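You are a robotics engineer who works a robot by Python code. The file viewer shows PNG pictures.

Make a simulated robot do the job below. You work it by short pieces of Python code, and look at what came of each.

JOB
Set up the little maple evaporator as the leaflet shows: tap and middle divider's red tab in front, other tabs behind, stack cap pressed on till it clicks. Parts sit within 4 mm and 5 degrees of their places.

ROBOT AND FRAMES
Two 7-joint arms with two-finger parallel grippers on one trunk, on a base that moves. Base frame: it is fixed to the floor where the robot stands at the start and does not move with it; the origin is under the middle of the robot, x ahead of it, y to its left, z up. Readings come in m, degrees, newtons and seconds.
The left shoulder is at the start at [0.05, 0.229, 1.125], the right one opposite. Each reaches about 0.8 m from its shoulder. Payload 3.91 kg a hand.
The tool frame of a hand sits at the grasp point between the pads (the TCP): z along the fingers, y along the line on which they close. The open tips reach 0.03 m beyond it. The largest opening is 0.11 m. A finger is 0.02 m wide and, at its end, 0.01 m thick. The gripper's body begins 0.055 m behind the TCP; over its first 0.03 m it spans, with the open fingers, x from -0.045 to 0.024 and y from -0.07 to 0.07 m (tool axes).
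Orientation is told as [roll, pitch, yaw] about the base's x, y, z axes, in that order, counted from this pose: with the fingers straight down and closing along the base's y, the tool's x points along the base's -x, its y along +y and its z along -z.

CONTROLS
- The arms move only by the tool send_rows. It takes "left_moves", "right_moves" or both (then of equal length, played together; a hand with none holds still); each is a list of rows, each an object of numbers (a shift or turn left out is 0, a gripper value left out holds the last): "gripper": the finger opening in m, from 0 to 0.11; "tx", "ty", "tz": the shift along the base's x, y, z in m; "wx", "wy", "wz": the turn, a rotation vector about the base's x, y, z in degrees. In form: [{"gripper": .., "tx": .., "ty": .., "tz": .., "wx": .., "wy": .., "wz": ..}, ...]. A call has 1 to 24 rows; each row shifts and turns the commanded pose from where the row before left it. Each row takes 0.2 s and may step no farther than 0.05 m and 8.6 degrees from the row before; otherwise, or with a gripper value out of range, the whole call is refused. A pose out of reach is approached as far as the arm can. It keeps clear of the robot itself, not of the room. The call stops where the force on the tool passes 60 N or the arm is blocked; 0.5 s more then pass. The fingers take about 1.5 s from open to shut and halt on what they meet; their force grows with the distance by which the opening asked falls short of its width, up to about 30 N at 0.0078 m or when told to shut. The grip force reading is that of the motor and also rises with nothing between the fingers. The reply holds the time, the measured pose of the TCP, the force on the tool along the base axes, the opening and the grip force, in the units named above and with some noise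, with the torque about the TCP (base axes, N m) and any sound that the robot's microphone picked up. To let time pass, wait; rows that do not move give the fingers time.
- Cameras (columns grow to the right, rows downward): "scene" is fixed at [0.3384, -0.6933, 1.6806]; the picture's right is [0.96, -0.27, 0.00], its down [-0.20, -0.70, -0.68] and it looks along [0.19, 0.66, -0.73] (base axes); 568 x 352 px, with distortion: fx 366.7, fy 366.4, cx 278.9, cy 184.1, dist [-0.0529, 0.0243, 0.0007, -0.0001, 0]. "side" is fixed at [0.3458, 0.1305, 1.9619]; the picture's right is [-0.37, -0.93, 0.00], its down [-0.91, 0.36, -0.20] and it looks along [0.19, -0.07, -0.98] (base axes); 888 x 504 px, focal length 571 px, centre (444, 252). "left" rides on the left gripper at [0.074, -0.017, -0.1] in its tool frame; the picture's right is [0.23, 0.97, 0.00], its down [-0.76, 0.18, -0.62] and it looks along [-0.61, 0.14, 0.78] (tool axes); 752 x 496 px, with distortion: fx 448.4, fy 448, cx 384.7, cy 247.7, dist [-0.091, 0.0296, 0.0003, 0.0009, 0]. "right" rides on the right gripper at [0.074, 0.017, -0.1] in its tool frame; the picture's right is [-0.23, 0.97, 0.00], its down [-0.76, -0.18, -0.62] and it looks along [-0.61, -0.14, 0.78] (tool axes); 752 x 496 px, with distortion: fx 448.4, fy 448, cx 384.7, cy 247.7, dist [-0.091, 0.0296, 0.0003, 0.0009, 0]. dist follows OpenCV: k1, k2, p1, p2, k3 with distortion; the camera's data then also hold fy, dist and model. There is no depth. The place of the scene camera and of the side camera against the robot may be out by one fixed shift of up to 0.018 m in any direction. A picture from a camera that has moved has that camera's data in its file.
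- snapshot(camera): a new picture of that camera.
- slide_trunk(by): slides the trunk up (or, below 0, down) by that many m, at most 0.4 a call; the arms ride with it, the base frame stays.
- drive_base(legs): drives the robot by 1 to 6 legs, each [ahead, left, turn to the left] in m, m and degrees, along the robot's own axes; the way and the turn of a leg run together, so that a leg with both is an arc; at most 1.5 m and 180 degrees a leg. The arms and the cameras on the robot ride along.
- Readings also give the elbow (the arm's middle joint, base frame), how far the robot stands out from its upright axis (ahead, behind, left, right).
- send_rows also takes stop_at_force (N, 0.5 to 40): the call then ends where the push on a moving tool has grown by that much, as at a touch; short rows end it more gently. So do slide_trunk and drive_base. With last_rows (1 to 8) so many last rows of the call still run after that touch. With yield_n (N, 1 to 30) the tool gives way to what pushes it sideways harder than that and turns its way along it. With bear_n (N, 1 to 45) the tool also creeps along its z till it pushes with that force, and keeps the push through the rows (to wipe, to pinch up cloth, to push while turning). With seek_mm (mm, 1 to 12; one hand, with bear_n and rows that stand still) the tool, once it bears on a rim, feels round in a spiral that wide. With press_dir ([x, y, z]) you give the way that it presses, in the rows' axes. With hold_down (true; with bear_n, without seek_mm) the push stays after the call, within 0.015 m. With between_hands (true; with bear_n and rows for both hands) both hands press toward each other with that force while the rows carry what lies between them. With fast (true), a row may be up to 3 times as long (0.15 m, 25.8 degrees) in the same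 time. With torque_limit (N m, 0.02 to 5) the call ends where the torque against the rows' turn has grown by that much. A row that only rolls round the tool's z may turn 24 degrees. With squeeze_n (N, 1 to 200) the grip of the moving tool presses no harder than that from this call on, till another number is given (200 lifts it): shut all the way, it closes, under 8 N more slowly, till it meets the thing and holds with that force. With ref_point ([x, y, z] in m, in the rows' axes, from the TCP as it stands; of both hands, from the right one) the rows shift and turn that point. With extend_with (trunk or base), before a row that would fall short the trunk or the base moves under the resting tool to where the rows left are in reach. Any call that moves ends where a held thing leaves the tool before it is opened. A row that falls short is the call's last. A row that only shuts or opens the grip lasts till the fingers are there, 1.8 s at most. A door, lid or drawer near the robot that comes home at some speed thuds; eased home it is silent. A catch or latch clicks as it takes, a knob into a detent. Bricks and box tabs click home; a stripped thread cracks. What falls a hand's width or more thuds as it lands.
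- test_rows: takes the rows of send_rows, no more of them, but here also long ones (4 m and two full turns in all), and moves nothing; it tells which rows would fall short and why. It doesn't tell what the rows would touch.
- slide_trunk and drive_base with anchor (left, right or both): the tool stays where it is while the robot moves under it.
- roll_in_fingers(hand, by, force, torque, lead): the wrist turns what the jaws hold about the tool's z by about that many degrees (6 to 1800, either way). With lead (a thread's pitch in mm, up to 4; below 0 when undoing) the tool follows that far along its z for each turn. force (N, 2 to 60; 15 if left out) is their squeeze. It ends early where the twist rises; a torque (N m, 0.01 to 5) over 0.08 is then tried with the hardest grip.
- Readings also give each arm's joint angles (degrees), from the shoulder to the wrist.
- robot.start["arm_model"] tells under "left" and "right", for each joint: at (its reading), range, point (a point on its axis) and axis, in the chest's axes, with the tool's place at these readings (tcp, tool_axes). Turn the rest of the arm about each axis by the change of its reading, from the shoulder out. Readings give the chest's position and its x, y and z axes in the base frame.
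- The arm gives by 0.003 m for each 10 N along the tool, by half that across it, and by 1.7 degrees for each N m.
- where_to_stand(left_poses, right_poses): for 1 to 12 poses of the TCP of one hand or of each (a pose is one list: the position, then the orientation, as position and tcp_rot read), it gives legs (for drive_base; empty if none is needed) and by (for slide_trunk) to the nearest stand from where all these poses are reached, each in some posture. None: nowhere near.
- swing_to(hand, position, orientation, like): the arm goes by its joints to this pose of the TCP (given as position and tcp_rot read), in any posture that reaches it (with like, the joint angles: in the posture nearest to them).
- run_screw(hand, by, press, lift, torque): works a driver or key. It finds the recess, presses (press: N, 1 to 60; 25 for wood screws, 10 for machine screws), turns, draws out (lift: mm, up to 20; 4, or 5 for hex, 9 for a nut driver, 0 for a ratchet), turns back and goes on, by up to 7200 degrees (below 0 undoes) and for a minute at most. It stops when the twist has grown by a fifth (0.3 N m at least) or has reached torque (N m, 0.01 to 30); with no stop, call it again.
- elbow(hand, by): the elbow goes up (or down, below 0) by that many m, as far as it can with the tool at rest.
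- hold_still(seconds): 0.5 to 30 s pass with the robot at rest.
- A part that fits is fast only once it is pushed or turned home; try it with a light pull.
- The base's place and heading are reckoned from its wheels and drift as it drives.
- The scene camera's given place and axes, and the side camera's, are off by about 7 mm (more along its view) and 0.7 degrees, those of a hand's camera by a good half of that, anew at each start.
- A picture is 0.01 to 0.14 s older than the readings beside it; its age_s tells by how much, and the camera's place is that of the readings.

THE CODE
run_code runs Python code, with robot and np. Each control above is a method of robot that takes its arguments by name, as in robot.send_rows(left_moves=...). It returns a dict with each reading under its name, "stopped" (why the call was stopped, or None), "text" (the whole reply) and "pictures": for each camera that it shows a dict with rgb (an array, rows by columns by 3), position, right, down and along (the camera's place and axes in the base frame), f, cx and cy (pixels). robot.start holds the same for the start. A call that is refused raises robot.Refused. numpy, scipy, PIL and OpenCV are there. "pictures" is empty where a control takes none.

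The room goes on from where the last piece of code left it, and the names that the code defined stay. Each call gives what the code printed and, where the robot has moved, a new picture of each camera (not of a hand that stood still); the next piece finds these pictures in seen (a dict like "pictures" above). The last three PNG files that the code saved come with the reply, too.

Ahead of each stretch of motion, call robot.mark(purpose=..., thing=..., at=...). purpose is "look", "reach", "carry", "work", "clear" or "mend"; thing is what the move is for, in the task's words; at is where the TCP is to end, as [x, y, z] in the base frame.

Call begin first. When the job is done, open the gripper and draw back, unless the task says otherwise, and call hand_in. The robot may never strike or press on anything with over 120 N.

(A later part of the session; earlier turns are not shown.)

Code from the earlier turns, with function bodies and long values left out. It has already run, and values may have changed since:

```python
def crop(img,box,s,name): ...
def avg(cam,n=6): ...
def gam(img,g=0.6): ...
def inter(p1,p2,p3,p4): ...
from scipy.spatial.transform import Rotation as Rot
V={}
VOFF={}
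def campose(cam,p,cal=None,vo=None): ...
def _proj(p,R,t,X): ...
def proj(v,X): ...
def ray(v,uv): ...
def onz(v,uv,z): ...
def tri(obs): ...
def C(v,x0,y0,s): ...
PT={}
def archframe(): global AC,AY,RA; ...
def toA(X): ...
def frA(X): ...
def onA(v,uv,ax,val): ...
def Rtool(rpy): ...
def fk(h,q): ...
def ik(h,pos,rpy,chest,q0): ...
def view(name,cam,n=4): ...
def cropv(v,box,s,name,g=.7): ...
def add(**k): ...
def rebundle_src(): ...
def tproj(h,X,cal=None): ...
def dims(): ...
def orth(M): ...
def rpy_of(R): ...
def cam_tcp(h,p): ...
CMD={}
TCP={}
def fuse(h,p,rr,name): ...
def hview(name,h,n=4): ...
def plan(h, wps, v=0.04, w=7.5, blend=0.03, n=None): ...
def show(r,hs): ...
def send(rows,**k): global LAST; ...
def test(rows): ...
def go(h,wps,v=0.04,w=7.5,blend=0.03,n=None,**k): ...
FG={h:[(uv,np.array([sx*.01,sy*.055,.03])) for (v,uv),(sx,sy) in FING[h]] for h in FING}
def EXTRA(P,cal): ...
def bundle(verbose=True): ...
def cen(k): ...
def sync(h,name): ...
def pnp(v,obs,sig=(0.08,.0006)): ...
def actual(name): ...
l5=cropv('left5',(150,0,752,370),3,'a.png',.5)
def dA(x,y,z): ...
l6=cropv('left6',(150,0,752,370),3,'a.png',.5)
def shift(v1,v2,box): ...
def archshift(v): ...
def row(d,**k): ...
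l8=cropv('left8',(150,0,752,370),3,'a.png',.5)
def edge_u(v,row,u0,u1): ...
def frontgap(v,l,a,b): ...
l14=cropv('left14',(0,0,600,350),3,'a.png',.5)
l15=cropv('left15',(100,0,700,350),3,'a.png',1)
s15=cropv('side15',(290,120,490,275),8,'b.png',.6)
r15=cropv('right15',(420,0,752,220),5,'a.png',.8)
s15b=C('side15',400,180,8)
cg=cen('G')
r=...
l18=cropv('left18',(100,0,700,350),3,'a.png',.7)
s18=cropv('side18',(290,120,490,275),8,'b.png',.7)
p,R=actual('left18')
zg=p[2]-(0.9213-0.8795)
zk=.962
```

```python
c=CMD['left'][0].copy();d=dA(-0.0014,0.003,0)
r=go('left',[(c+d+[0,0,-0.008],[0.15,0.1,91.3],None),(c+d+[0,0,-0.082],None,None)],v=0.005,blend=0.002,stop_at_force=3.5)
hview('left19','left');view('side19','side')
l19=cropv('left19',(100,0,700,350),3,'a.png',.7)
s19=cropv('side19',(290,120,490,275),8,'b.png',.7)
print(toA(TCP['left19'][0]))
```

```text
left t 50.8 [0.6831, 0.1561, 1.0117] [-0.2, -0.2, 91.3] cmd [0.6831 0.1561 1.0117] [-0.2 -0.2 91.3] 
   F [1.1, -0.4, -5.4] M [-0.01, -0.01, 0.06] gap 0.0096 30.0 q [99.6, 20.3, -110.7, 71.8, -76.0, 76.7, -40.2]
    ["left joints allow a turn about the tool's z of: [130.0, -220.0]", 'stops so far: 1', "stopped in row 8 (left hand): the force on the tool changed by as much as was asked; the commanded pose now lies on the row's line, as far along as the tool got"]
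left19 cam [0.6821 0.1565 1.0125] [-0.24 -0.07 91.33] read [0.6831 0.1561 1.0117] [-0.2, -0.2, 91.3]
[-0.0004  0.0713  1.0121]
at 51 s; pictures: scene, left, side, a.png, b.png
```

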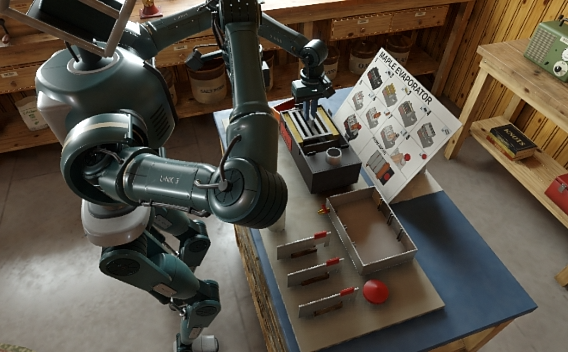

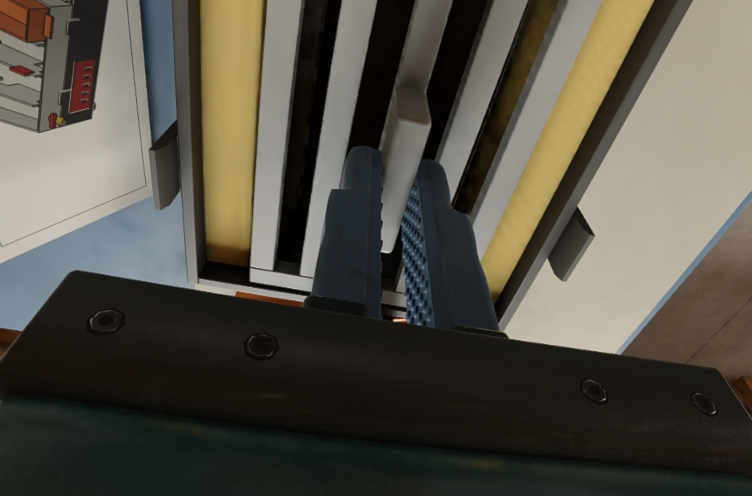

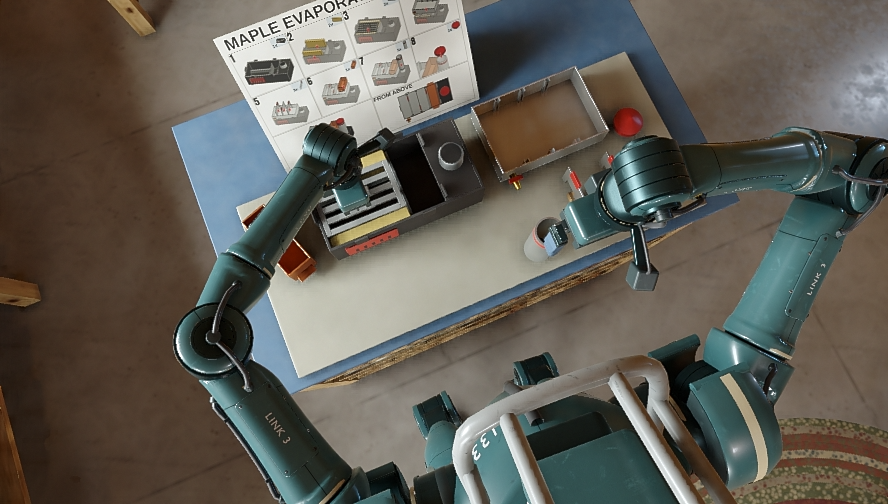

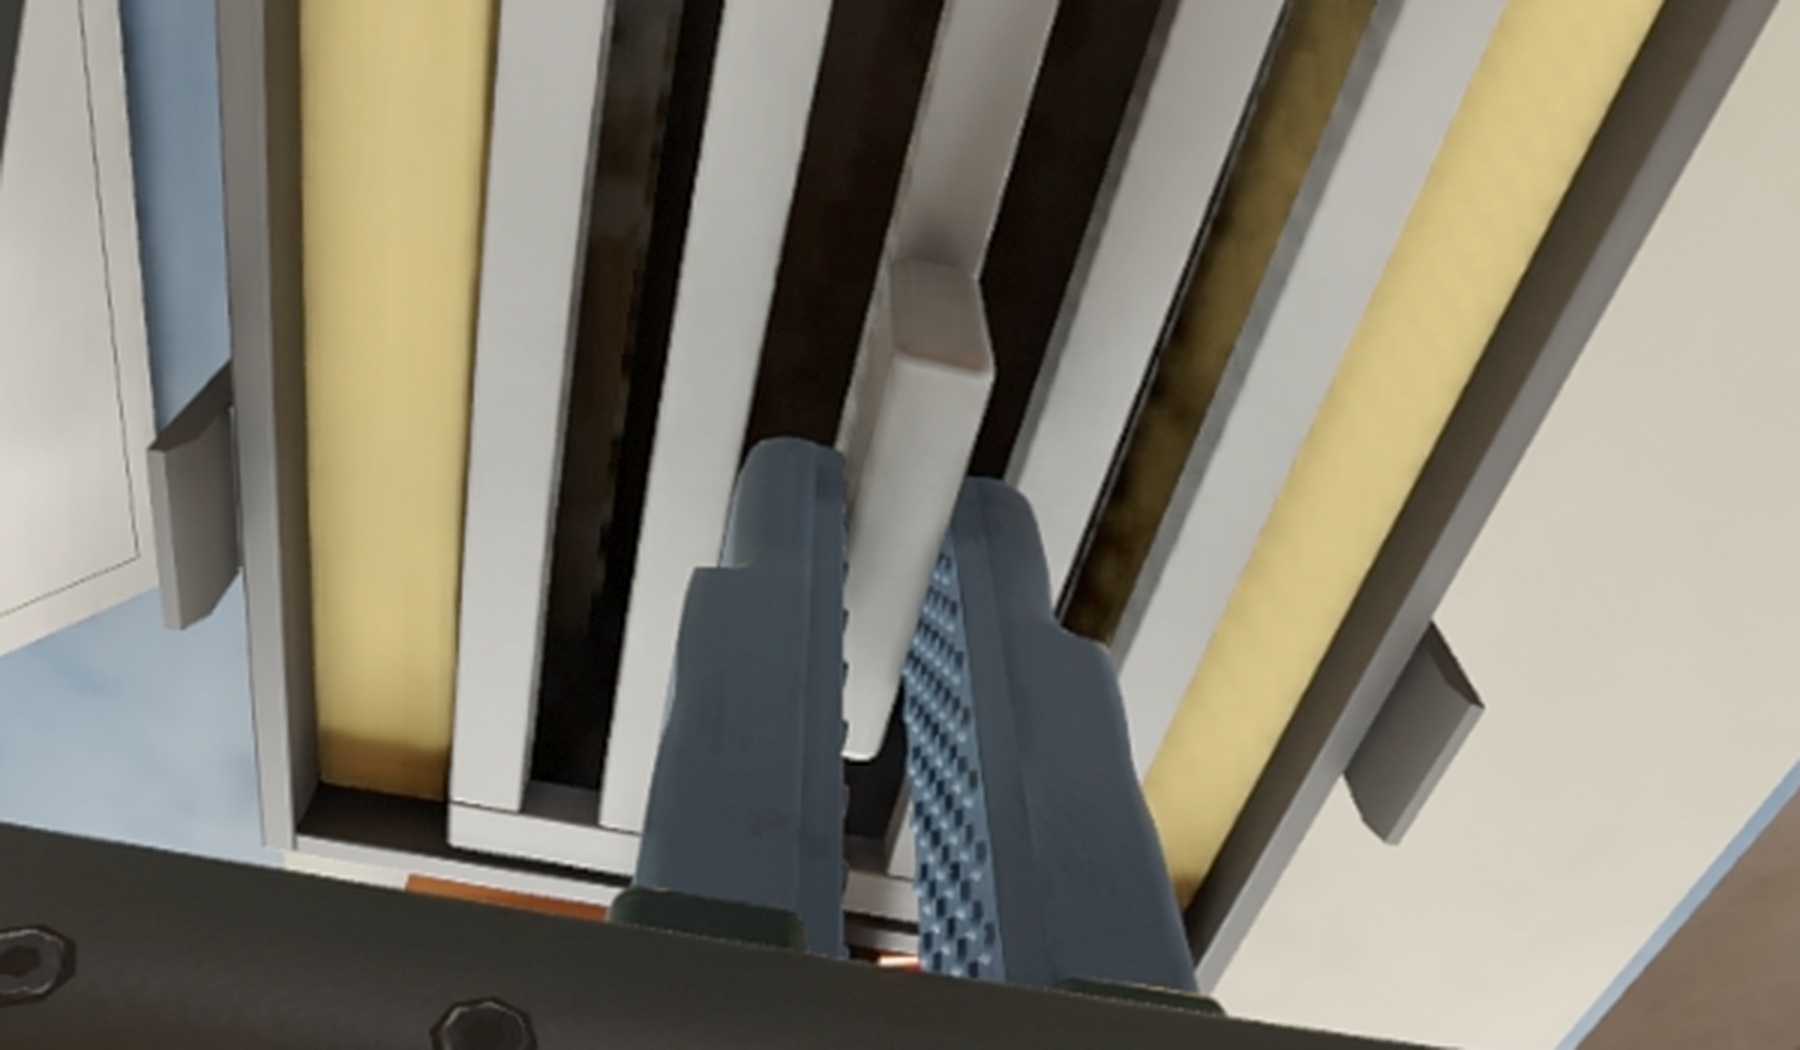

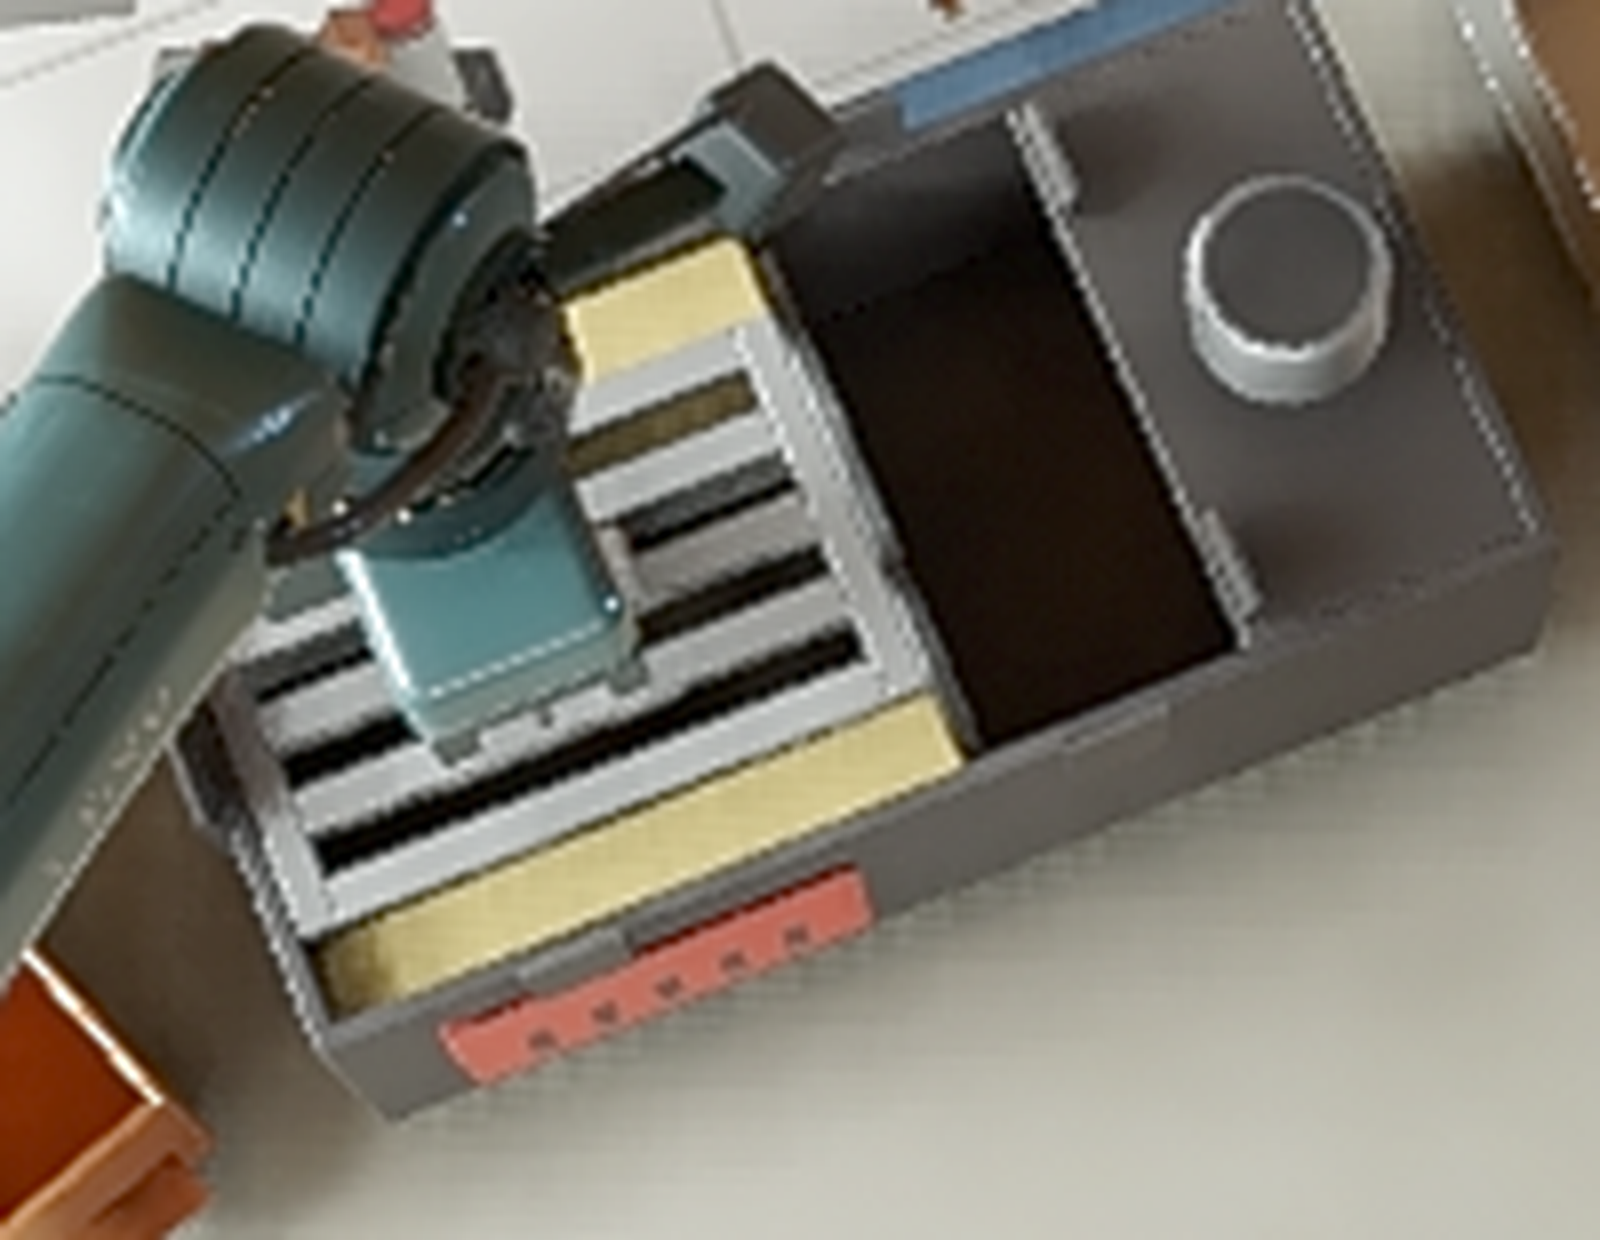

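```python
c=CMD['left'][0].copy();d=dA(0.0005,0.0,0)
r=go('left',[(c+d+[0,0,-0.001],[-0.2,-0.2,91.45],None),(c+d+[0,0,-0.056],None,None)],v=0.005,blend=0.001,stop_at_force=5)
hview('left20','left');view('side20','side')
l20=cropv('left20',(100,0,700,350),3,'a.png',.7)
print(toA(TCP['left20'][0]))
```

```text
left t 54.1 [0.6818, 0.1562, 0.9614] [-0.1, -0.1, 91.3] cmd [0.6818 0.1562 0.9614] [-0.1 -0.1 91.3] 
   F [-0.7, -0.1, -4.1] M [-0.03, -0.06, -0.02] gap 0.0096 29.9 q [94.6, 19.4, -112.1, 70.2, -78.7, 72.3, -40.2]
    ["left joints allow a turn about the tool's z of: [130.0, -220.0]", 'stops so far: 1', "stopped in row 14 (left hand): the force on the tool changed by as much as was asked; the commanded pose now lies on the row's line, as far along as the tool got"]
left20 cam [0.682  0.1562 0.9615] [-0.08 -0.06 91.31] read [0.6818 0.1562 0.9614] [-0.1, -0.1, 91.3]
[-0.001   0.0712  0.9614]
at 54 s; pictures: scene, left, side, a.png
```

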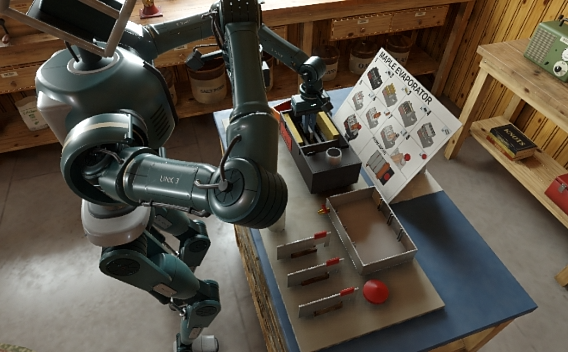

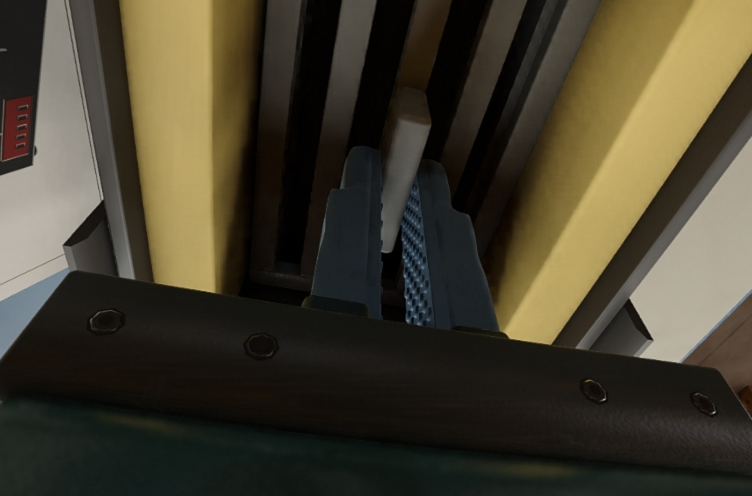

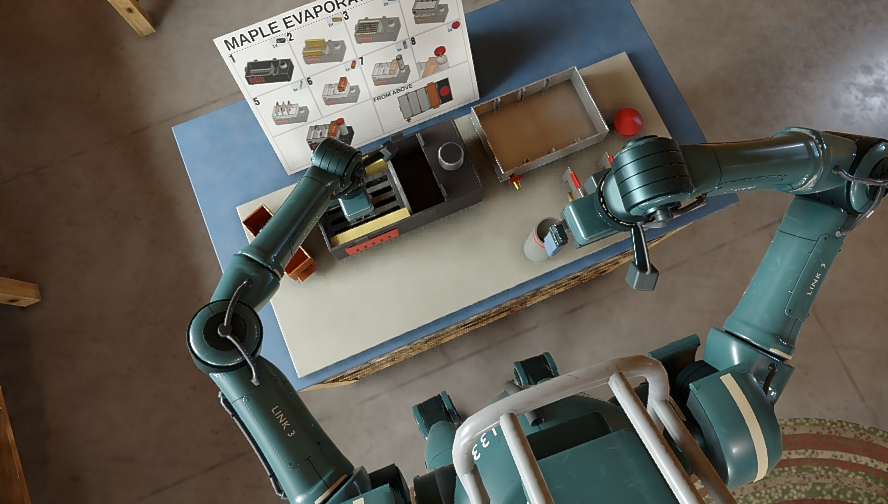

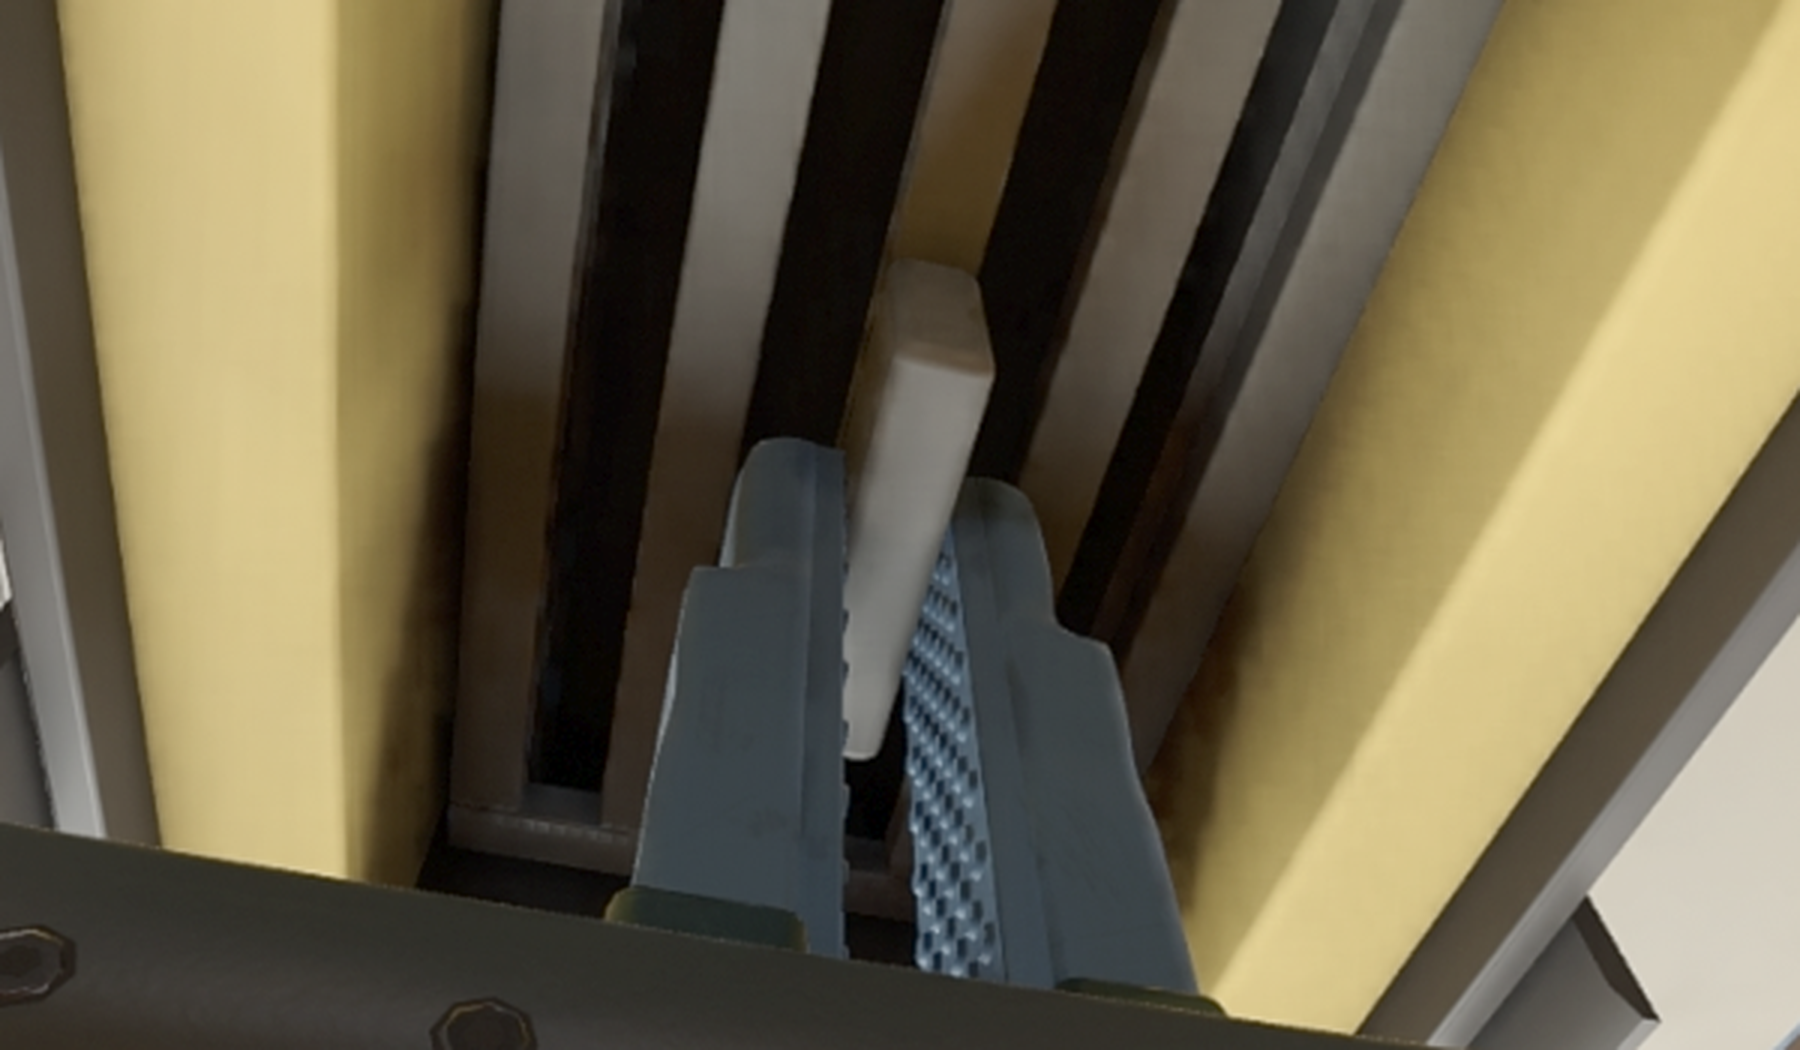

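```python
robot.mark(purpose='clear',thing='grate',at=[0.60,0.36,1.11])
r=send({'left':[{'tz':-0.0006},{'gripper':0.024}]})
c=CMD['left'][0].copy()
r=go('left',[(c+[0,0,0.085],None,None),([0.60,0.36,1.11],[0,0,21],0.075)],v=0.035,blend=0.025)
hview('left21','left');hview('right21','right');view('side21','side');view('scene21','scene')
s21=cropv('side21',(290,120,490,275),7,'b.png',.6)
r21=cropv('right21',(240,150,470,330),7,'a.png',.9)
print(shift('right1','right21',(270,190,460,310)),shift('side1','side21',(470,60,620,190)))
for n in ['pFL','pFR','pBL','pBR','pFLb','d1F','d1B']: print(n,PT[n])
dims()
```

```text
left t 54.8 [0.6815, 0.1562, 0.9612] [-0.1, -0.1, 91.3] cmd [0.6818 0.1562 0.9608] [-0.1 -0.1 91.3] 
   F [0.6, 0.3, -0.5] M [-0.02, 0.0, 0.0] gap 0.0235 0.1 q [94.5, 19.4, -112.1, 70.3, -78.8, 72.2, -40.2]
    ["left joints allow a turn about the tool's z of: [130.0, -220.0]", 'stops so far: 1']
left t 58.2 [0.6023, 0.361, 1.1092] [0.1, -0.2, 21.2] cmd [0.6  0.36 1.11] [ 0.  0. 21.] 
   F [-1.0, 0.0, 0.0] M [0.0, -0.02, 0.01] gap 0.0739 0.0 q [110.9, 57.9, -104.4, 95.8, -79.0, 92.3, -121.9]
    ["left joints allow a turn about the tool's z of: [50.0, -300.0]", 'stops so far: 1']
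left21 cam [0.6008 0.3604 1.1102] [ 0.14 -0.18 21.19] read [0.6023 0.361  1.1092] [0.1, -0.2, 21.2]
right21 cam [ 0.4352 -0.1269  1.258 ] [ 0.15  0.04 -0.27] read [ 0.4343 -0.127   1.2571] [0.1, 0.0, -0.2]
(0.994, array([0.01, 0.07], dtype=float32)) (0.983, array([0.03, 0.03], dtype=float32))
pFL [ 0.6415 -0.118   0.9197]
pFR [ 0.6485 -0.3426  0.9198]
pBL [ 0.7906 -0.1142  0.9198]
pBR [ 0.797  -0.338   0.9198]
pFLb [ 0.6406 -0.1171  0.8744]
d1F [ 0.4646 -0.2406  0.9307]
d1B [ 0.6063 -0.2361  0.9305]
b1FR b1FL 0.1483 91.88
b2FR b2FL 0.1481 90.5
b2BR b2BL 0.1484 90.38
b2FR b2BR 0.0196 0.63
aFL aBL 0.149 1.61
aFL aFR 0.2987 -88.27
pFL pFR 0.2248 -88.21
pFL pBL 0.1491 1.45
gFL gFR 0.1496 -76.62
gFL gBL 0.0958 13.14
hFL hFR 0.0528 -69.67
hFL hBL 0.1398 21.07
d1F d1B 0.1418 1.81
d2F d2B 0.1416 1.95
d3F d3B 0.1408 1.55
at 58 s; pictures: scene, left, side, b.png, a.png
```

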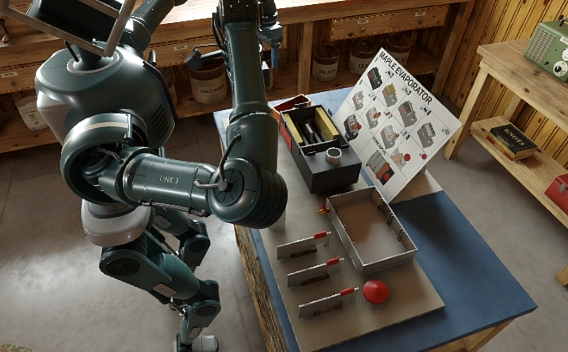

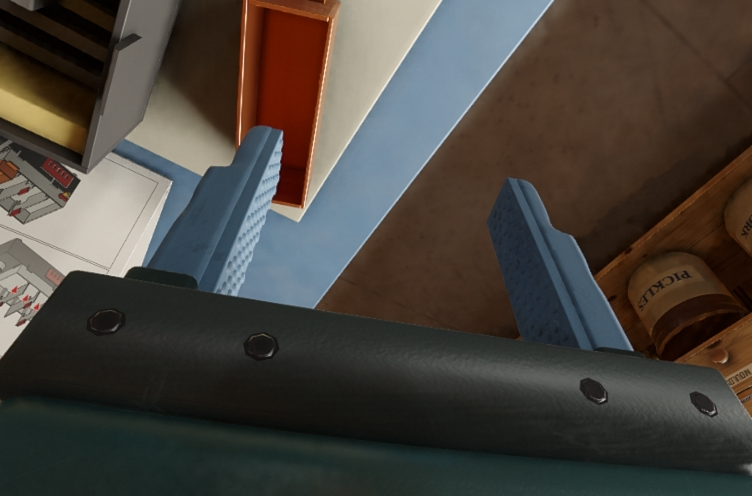

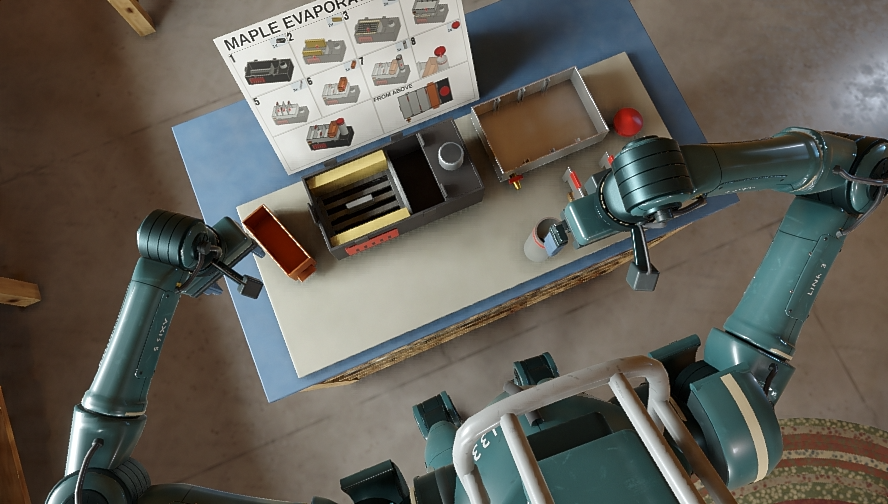

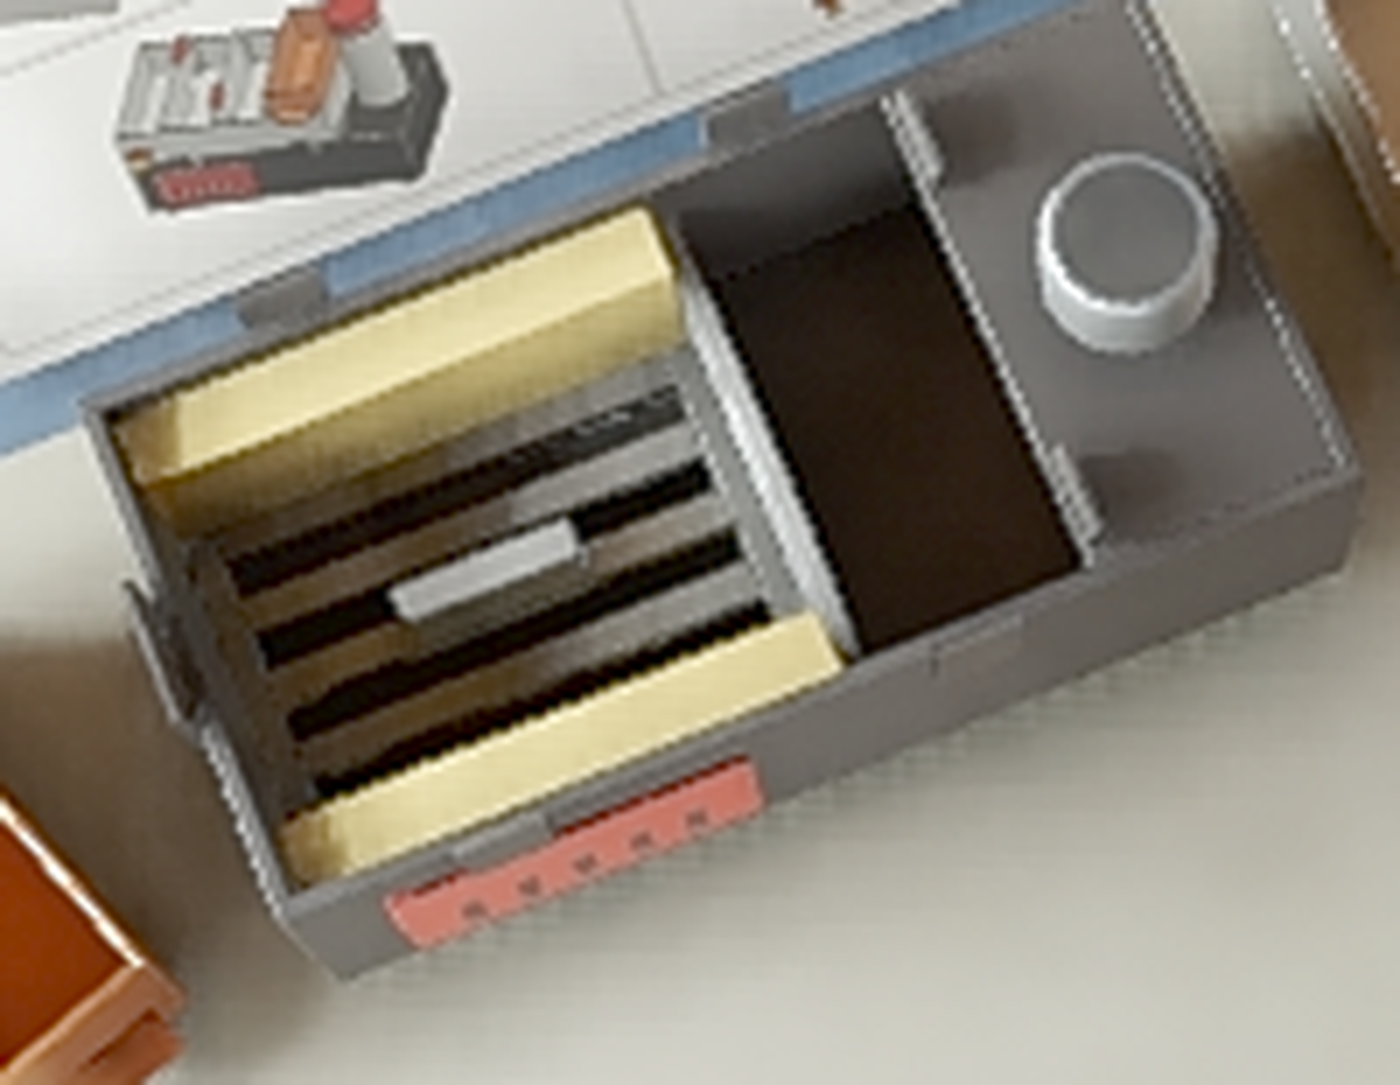

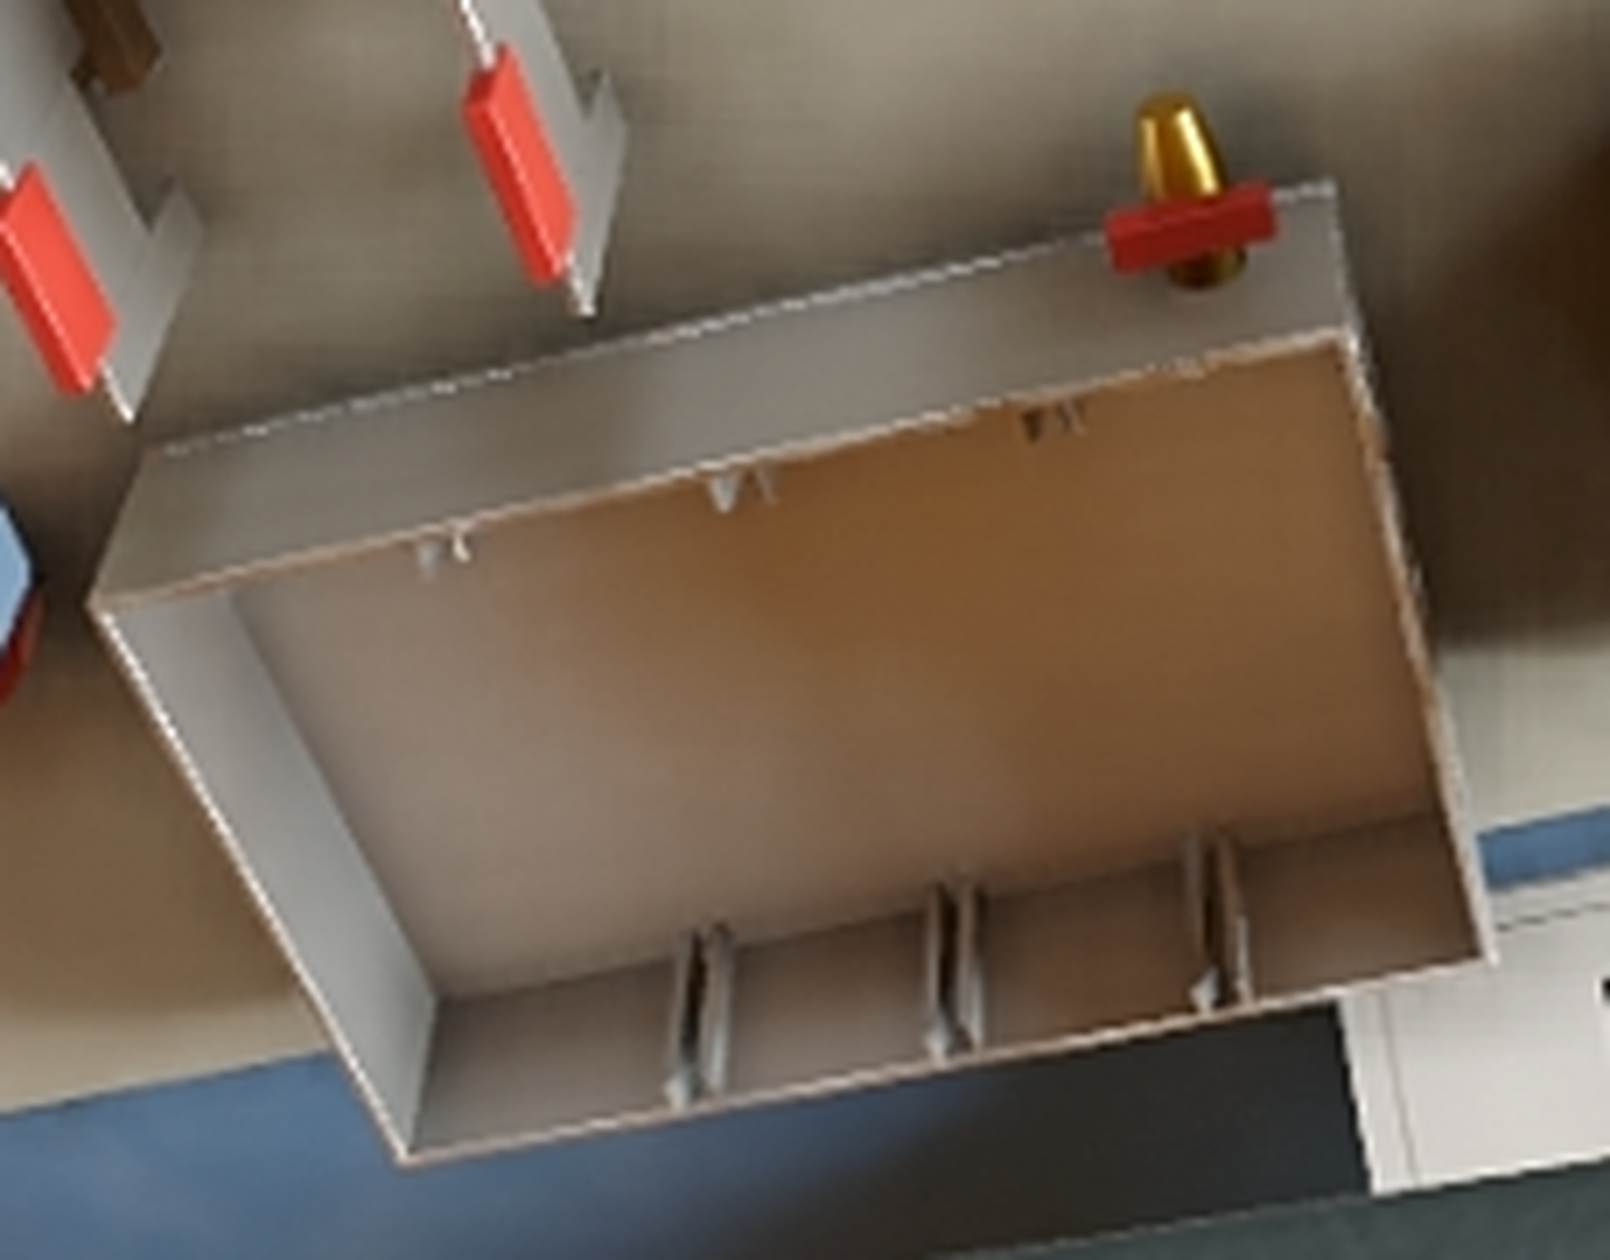

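```python
cp=cen('p');Rp_=Rot.from_euler('z',1.7,degrees=True).as_matrix()
VOFF['right21']=VOFF['right1'].copy();V['right21']=('right',dict(V['right1'][1],rgb=V['right21'][1]['rgb']))
for u in [(424,552),(460,540),(722,485),(762,475),(1032,418),(1072,410),(680,1100),(716,1090),(937,1050),(975,1043),(1205,1003),(1243,997)]:
    print((onz(*r21(*u),.918)-cp)@Rp_)
gp=cp+Rp_@[-0.0735,-0.018,0];print(gp)
CMD['right'][0]=np.array([0.4345,-0.127,1.2571]);CMD['right'][1]=Rtool([0.1,0,-0.25])
wps=[([gp[0]-.005,gp[1],1.02],[0,0,-88.3],0.022),([gp[0],gp[1],0.975],None,None)]
rows=plan('right',wps);print(len(rows),test({'right':rows})['text'])
robot.mark(purpose='reach',thing='pan with the tap',at=[gp[0],gp[1],0.912])
r=send({'right':rows})
hview('right22','right');view('side22','side')
r22=cropv('right22',(100,0,752,360),2.8,'a.png',.9)
```

```text
[-0.0684 -0.0514 -0.0018]
[-0.0692 -0.0445 -0.0018]
[-0.0687  0.0028 -0.0018]
[-0.0689  0.01   -0.0018]
[-0.0685  0.0571 -0.0018]
[-0.0684  0.064  -0.0018]
[ 0.072  -0.0513 -0.0018]
[ 0.0711 -0.0434 -0.0018]
[ 0.0713  0.0022 -0.0018]
[ 0.0713  0.0099 -0.0018]
[ 0.0721  0.056  -0.0018]
[ 0.0724  0.0635 -0.0018]
[ 0.6465 -0.2484  0.9198]
16 every row is in reach
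right t 61.8 [0.6465, -0.2485, 0.973] [-0.2, -0.2, -88.3] cmd [ 0.6465 -0.2484  0.975 ] [  0.    0.  -88.3] 
   F [-0.3, -0.4, -0.4] M [0.0, -0.04, 0.0] gap 0.0226 0.0 q [91.7, 48.2, -103.5, 84.6, -87.8, 78.0, -55.9]
    ["right joints allow a turn about the tool's z of: [230.0, -110.0]", 'stops so far: 1']
right22 cam [ 0.6469 -0.2498  0.9741] [ -0.03  -0.19 -88.3 ] read [ 0.6465 -0.2485  0.973 ] [-0.2, -0.2, -88.3]
at 62 s; pictures: scene, right, side, a.png
```

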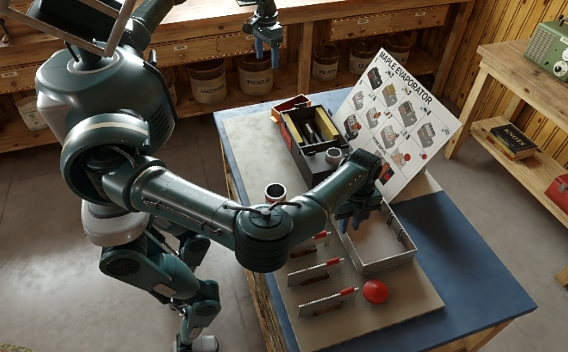

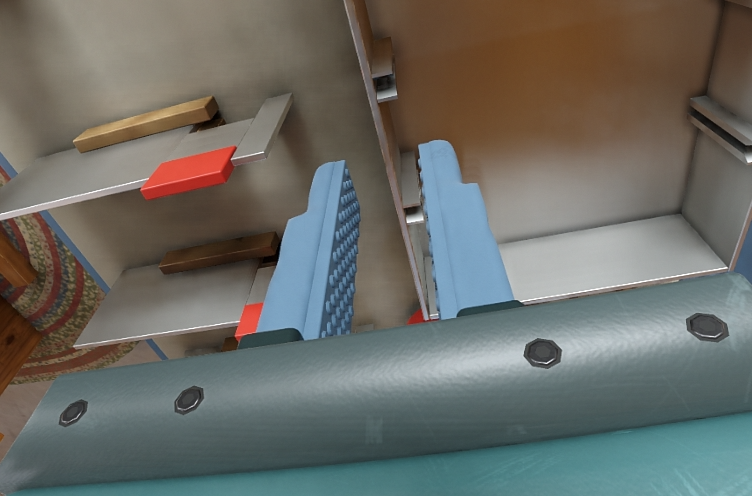

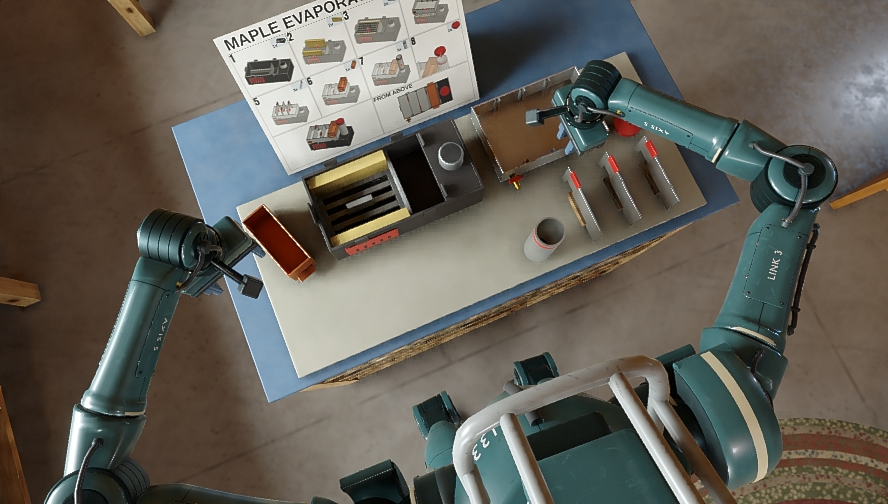

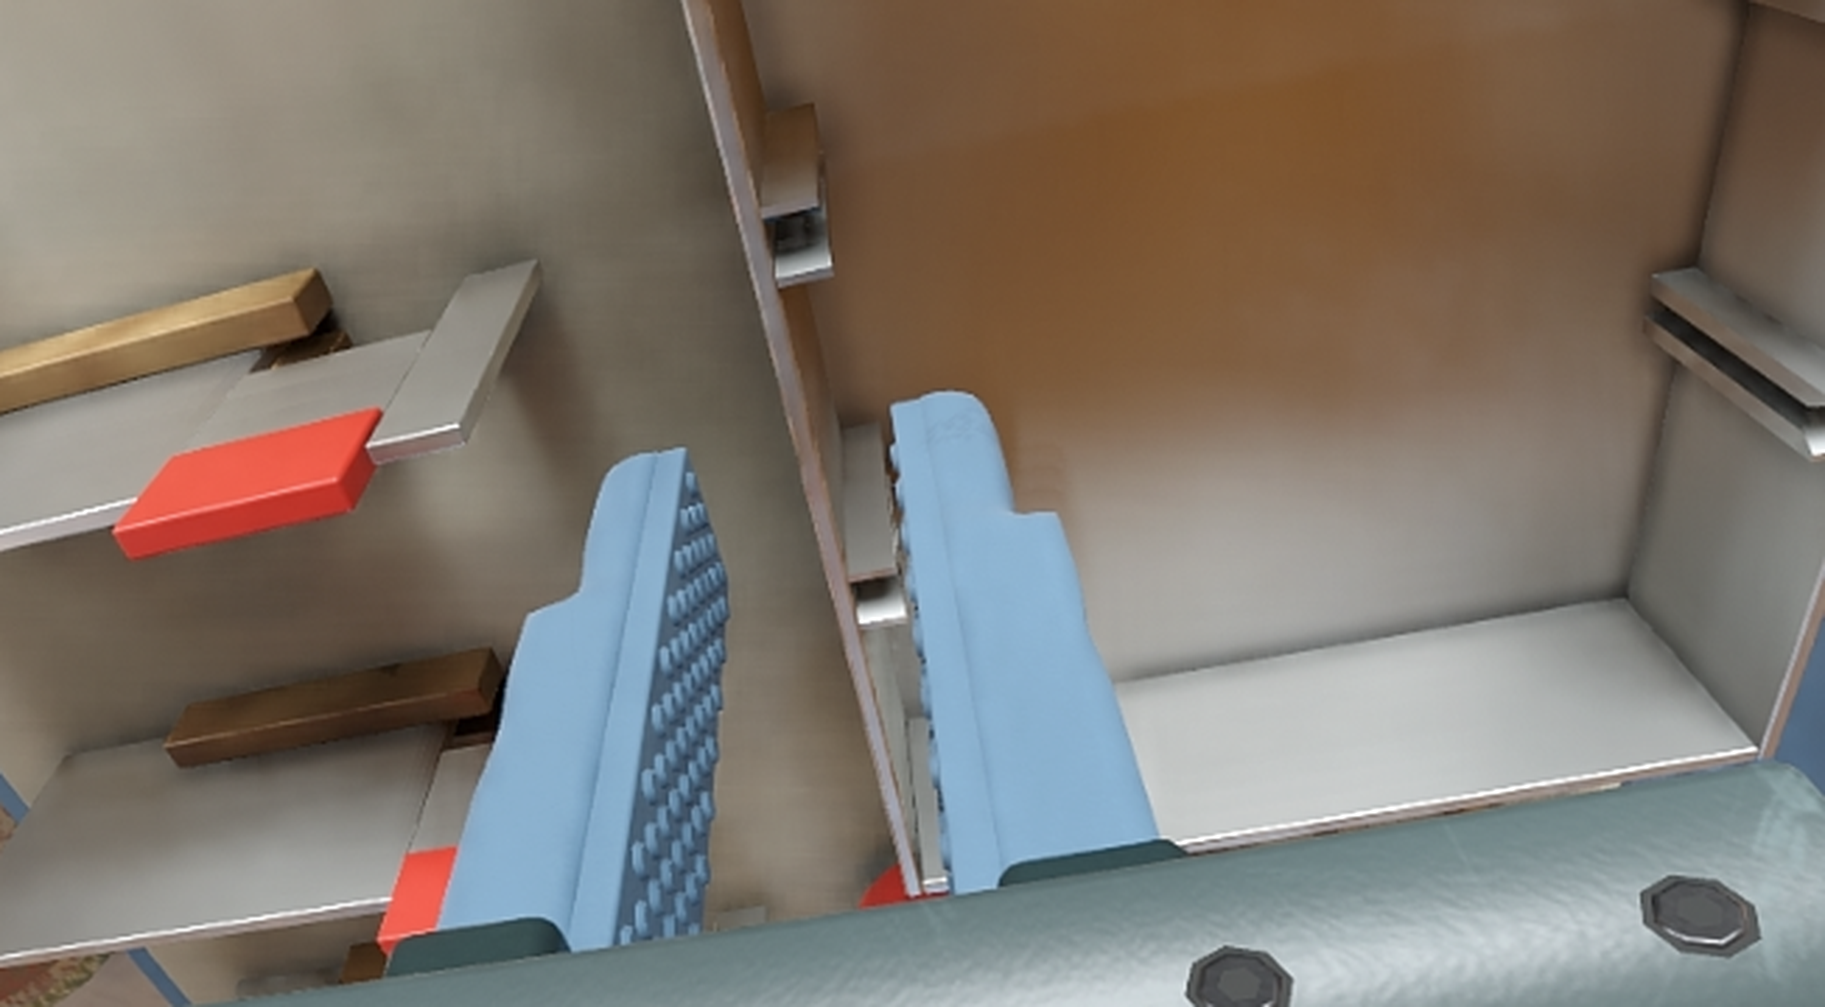

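```python
add(pFR=r22(909,897),d1B=r22(463,438))
FG['right']+=[(r22(686,447)[1],np.array([.01,-.0113,.03])),(r22(890,405)[1],np.array([.01,.0113,.03])),(r22(727,575)[1],np.array([-.01,-.0113,.03]))]
add(d2F=('right22',np.array([74.5,346.5])),d2Fb=r22(67,757))
# the right hand stood still for views 1 and 15
V['right15']=('right',dict(V['right1'][1],rgb=V['right15'][1]['rgb']))
bundle(['p','d']);archframe()
cp=cen('p');p,R=actual('right22');print('tcp in pan',(p-cp)@Rp_,rpy_of(R))
zp=cp[2]
for n,u in [('outer',(680,0)),('inner',(701,0)),('outer',(909,897)),('inner',(920,880)),('innerBR',(1758,746)),('rib2 a',(763,212)),('rib2 a',(819,200)),('rib2 b',(779,288)),('rib2 b',(833,276)),('rib3 a',(850,580)),('rib3 b',(862,629)),('rib3 b',(906,622))]:
    print(n,(onz(*r22(*u),zp)-cp)@Rp_)
t,d=ray(*r22(1627,597));t=(t-cp)@Rp_;d=d@Rp_;print('floor corner',t+d*(0.0725-t[0])/d[0])
for u in [(1653,274),(1650,293),(1645,315),(1700,267)]: print('rib foot',(onz(*r22(*u),.875)-cp)@Rp_)
print('tab',onz(*r22(114,528),.943),onz(*r22(341,481),.943),onz(*r22(131,560),.943),tri([r22(341,481),r21(556,283)]))
```

```text
side [ 0.22 -0.28 -0.13] [15.5  3.7  6.4]
scene [-0.5   0.03 -0.01] [  0.2   9.1 -23.3]
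left [ 0.03 -0.01  0.14] [-2.8  1.  -1.2]
right [-0.03  0.32 -0.37] [-1.4  0.7  2.2]
  left0 [-0.01 -0.   -0.07] [-1.8 -1.4  0.5]
  left1 [ 0.01 -0.03  0.04] [0.1 0.4 0.4]
  left11 [-0.02 -0.   -0.02] [ 0.1 -0.1 -0.8]
  left14 [-0.05  0.02 -0.07] [ 0.4 -0.5 -0.5]
  left15 [-0.02 -0.    0.01] [ 0.  -0.4 -0.2]
  left18 [ 0.02  0.01 -0.01] [-0.2  0.9  0.1]
  left2 [-0.01  0.01 -0.09] [-0.1  0.3 -0.2]
  left3 [-0.01  0.01  0.05] [-0.5 -0.4 -0.1]
  left5 [ 0.02 -0.02  0.02] [0.1 0.  0.3]
  left6 [-0.02 -0.    0.03] [-0.2 -0.6 -0.2]
  left8 [-0.   -0.    0.06] [ 0.  -0.5  0.1]
  left9 [-0.01 -0.01 -0.03] [ 0.5 -0.7  0.3]
  right0 [ 0.   -0.02 -0.09] [-1.5 -1.2  0.1]
  right1 [-0.01 -0.    0.  ] [-0.2  0.1  0.2]
  right15 [0.13 0.05 0.03] [-0.5  0.9  0.1]
  right22 [0.01 0.03 0.02] [ 0.5  1.5 -0. ]
d1F [ 0.4641 -0.2412  0.9306] [0.3, 0.6, 0.1, 0.3]
d2F [ 0.4666 -0.3212  0.9303] [0.2, 0.2, 0.2, 0.6, 0.4]
d3F [ 0.469  -0.4006  0.9305] [0.2, 0.3, 0.1]
d1B [ 0.6054 -0.2376  0.9308] [0.6, 0.2, 0.7, 0.4]
d2B [ 0.6081 -0.3164  0.9305] [0.2, 0.3, 0.3]
d3B [ 0.6099 -0.3968  0.9305] [0.0, 0.1]
d1Fb [ 0.4642 -0.2413  0.8709] [0.5, 0.1, 0.3, 0.2]
d2Fb [ 0.4669 -0.3209  0.8708] [0.6, 0.5, 0.6, 0.6, 0.3]
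pFL [ 0.6412 -0.1185  0.92  ] [0.3, 0.5, 0.6, 0.4]
pFR [ 0.6479 -0.3438  0.9203] [0.1, 0.1, 0.3, 0.3]
pBL [ 0.7904 -0.1149  0.9202] [0.8, 0.8, 0.9, 0.8]
pBR [ 0.7967 -0.3391  0.9202] [0.3, 0.3, 0.3]
pFLb [ 0.6405 -0.1178  0.8743] [0.4, 0.2, 0.7]
door1 [0.606  0.1073 0.9025] [0.3, 1.1, 0.8]
door2 [0.6035 0.2075 0.9007] [0.3, 0.2, 0.4]
arch [0.685  0.0846 0.9702] 1.5795160913750834
tcp in pan [-0.0724 -0.0164  0.0533] [ -0.1433  -0.1821 -88.2839]
outer [-0.0752  0.0352  0.    ]
inner [-0.073   0.0346  0.    ]
outer [-0.0746 -0.1129  0.    ]
inner [-0.072  -0.1089  0.    ]
innerBR [ 0.0711 -0.1089  0.    ]
rib2 a [-0.0718  0.0104  0.    ]
rib2 a [-0.0649  0.0103  0.    ]
rib2 b [-0.072   0.0008  0.    ]
rib2 b [-0.0652  0.0008  0.    ]
rib3 a [-0.0719 -0.0439  0.    ]
rib3 b [-0.0718 -0.0529  0.    ]
rib3 b [-0.0652 -0.053   0.    ]
floor corner [ 0.0725 -0.1106 -0.046 ]
rib foot [ 0.0645 -0.0424 -0.0452]
rib foot [ 0.0646 -0.0457 -0.0452]
rib foot [ 0.0644 -0.0496 -0.0452]
rib foot [ 0.0722 -0.0427 -0.0452]
tab [ 0.5633 -0.235   0.943 ] [ 0.5939 -0.2347  0.943 ] [ 0.563  -0.2397  0.943 ] [ 0.5931 -0.236   0.9415]
at 62 s; pictures: none, as the robot has not moved
```

```python
sync('right','right22')
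gp=cp+Rp_@[-0.0737,-0.0155,0]
r=go('right',[([gp[0],gp[1],0.955],[0,0,-88.3],None),([gp[0],gp[1],0.910],None,0.016)],v=0.018,blend=0.005)
hview('right23','right');r23=cropv('right23',(100,0,752,360),2.8,'a.png',.9)
print((TCP['right23'][0]-cp)@Rp_)
```

```text
sync [ 0.6471 -0.2476  0.9735] [ -0.14  -0.18 -88.28]
right t 63.4 [0.6452, -0.2492, 0.91] [0.1, 0.3, -88.3] cmd [ 0.6458 -0.2468  0.91  ] [  0.    0.  -88.3] 
   F [-0.2, 0.2, -0.4] M [0.0, 0.01, 0.01] gap 0.0164 0.1 q [85.9, 46.4, -106.5, 81.3, -89.7, 70.1, -56.7]
    ["right joints allow a turn about the tool's z of: [230.0, -110.0]", 'stops so far: 1']
right23 cam [ 0.6464 -0.25    0.9109] [  0.09   0.38 -88.32] read [ 0.6452 -0.2492  0.91  ] [0.1, 0.3, -88.3]
[-0.0738 -0.0183 -0.0097]
at 63 s; pictures: scene, right, side, a.png
```

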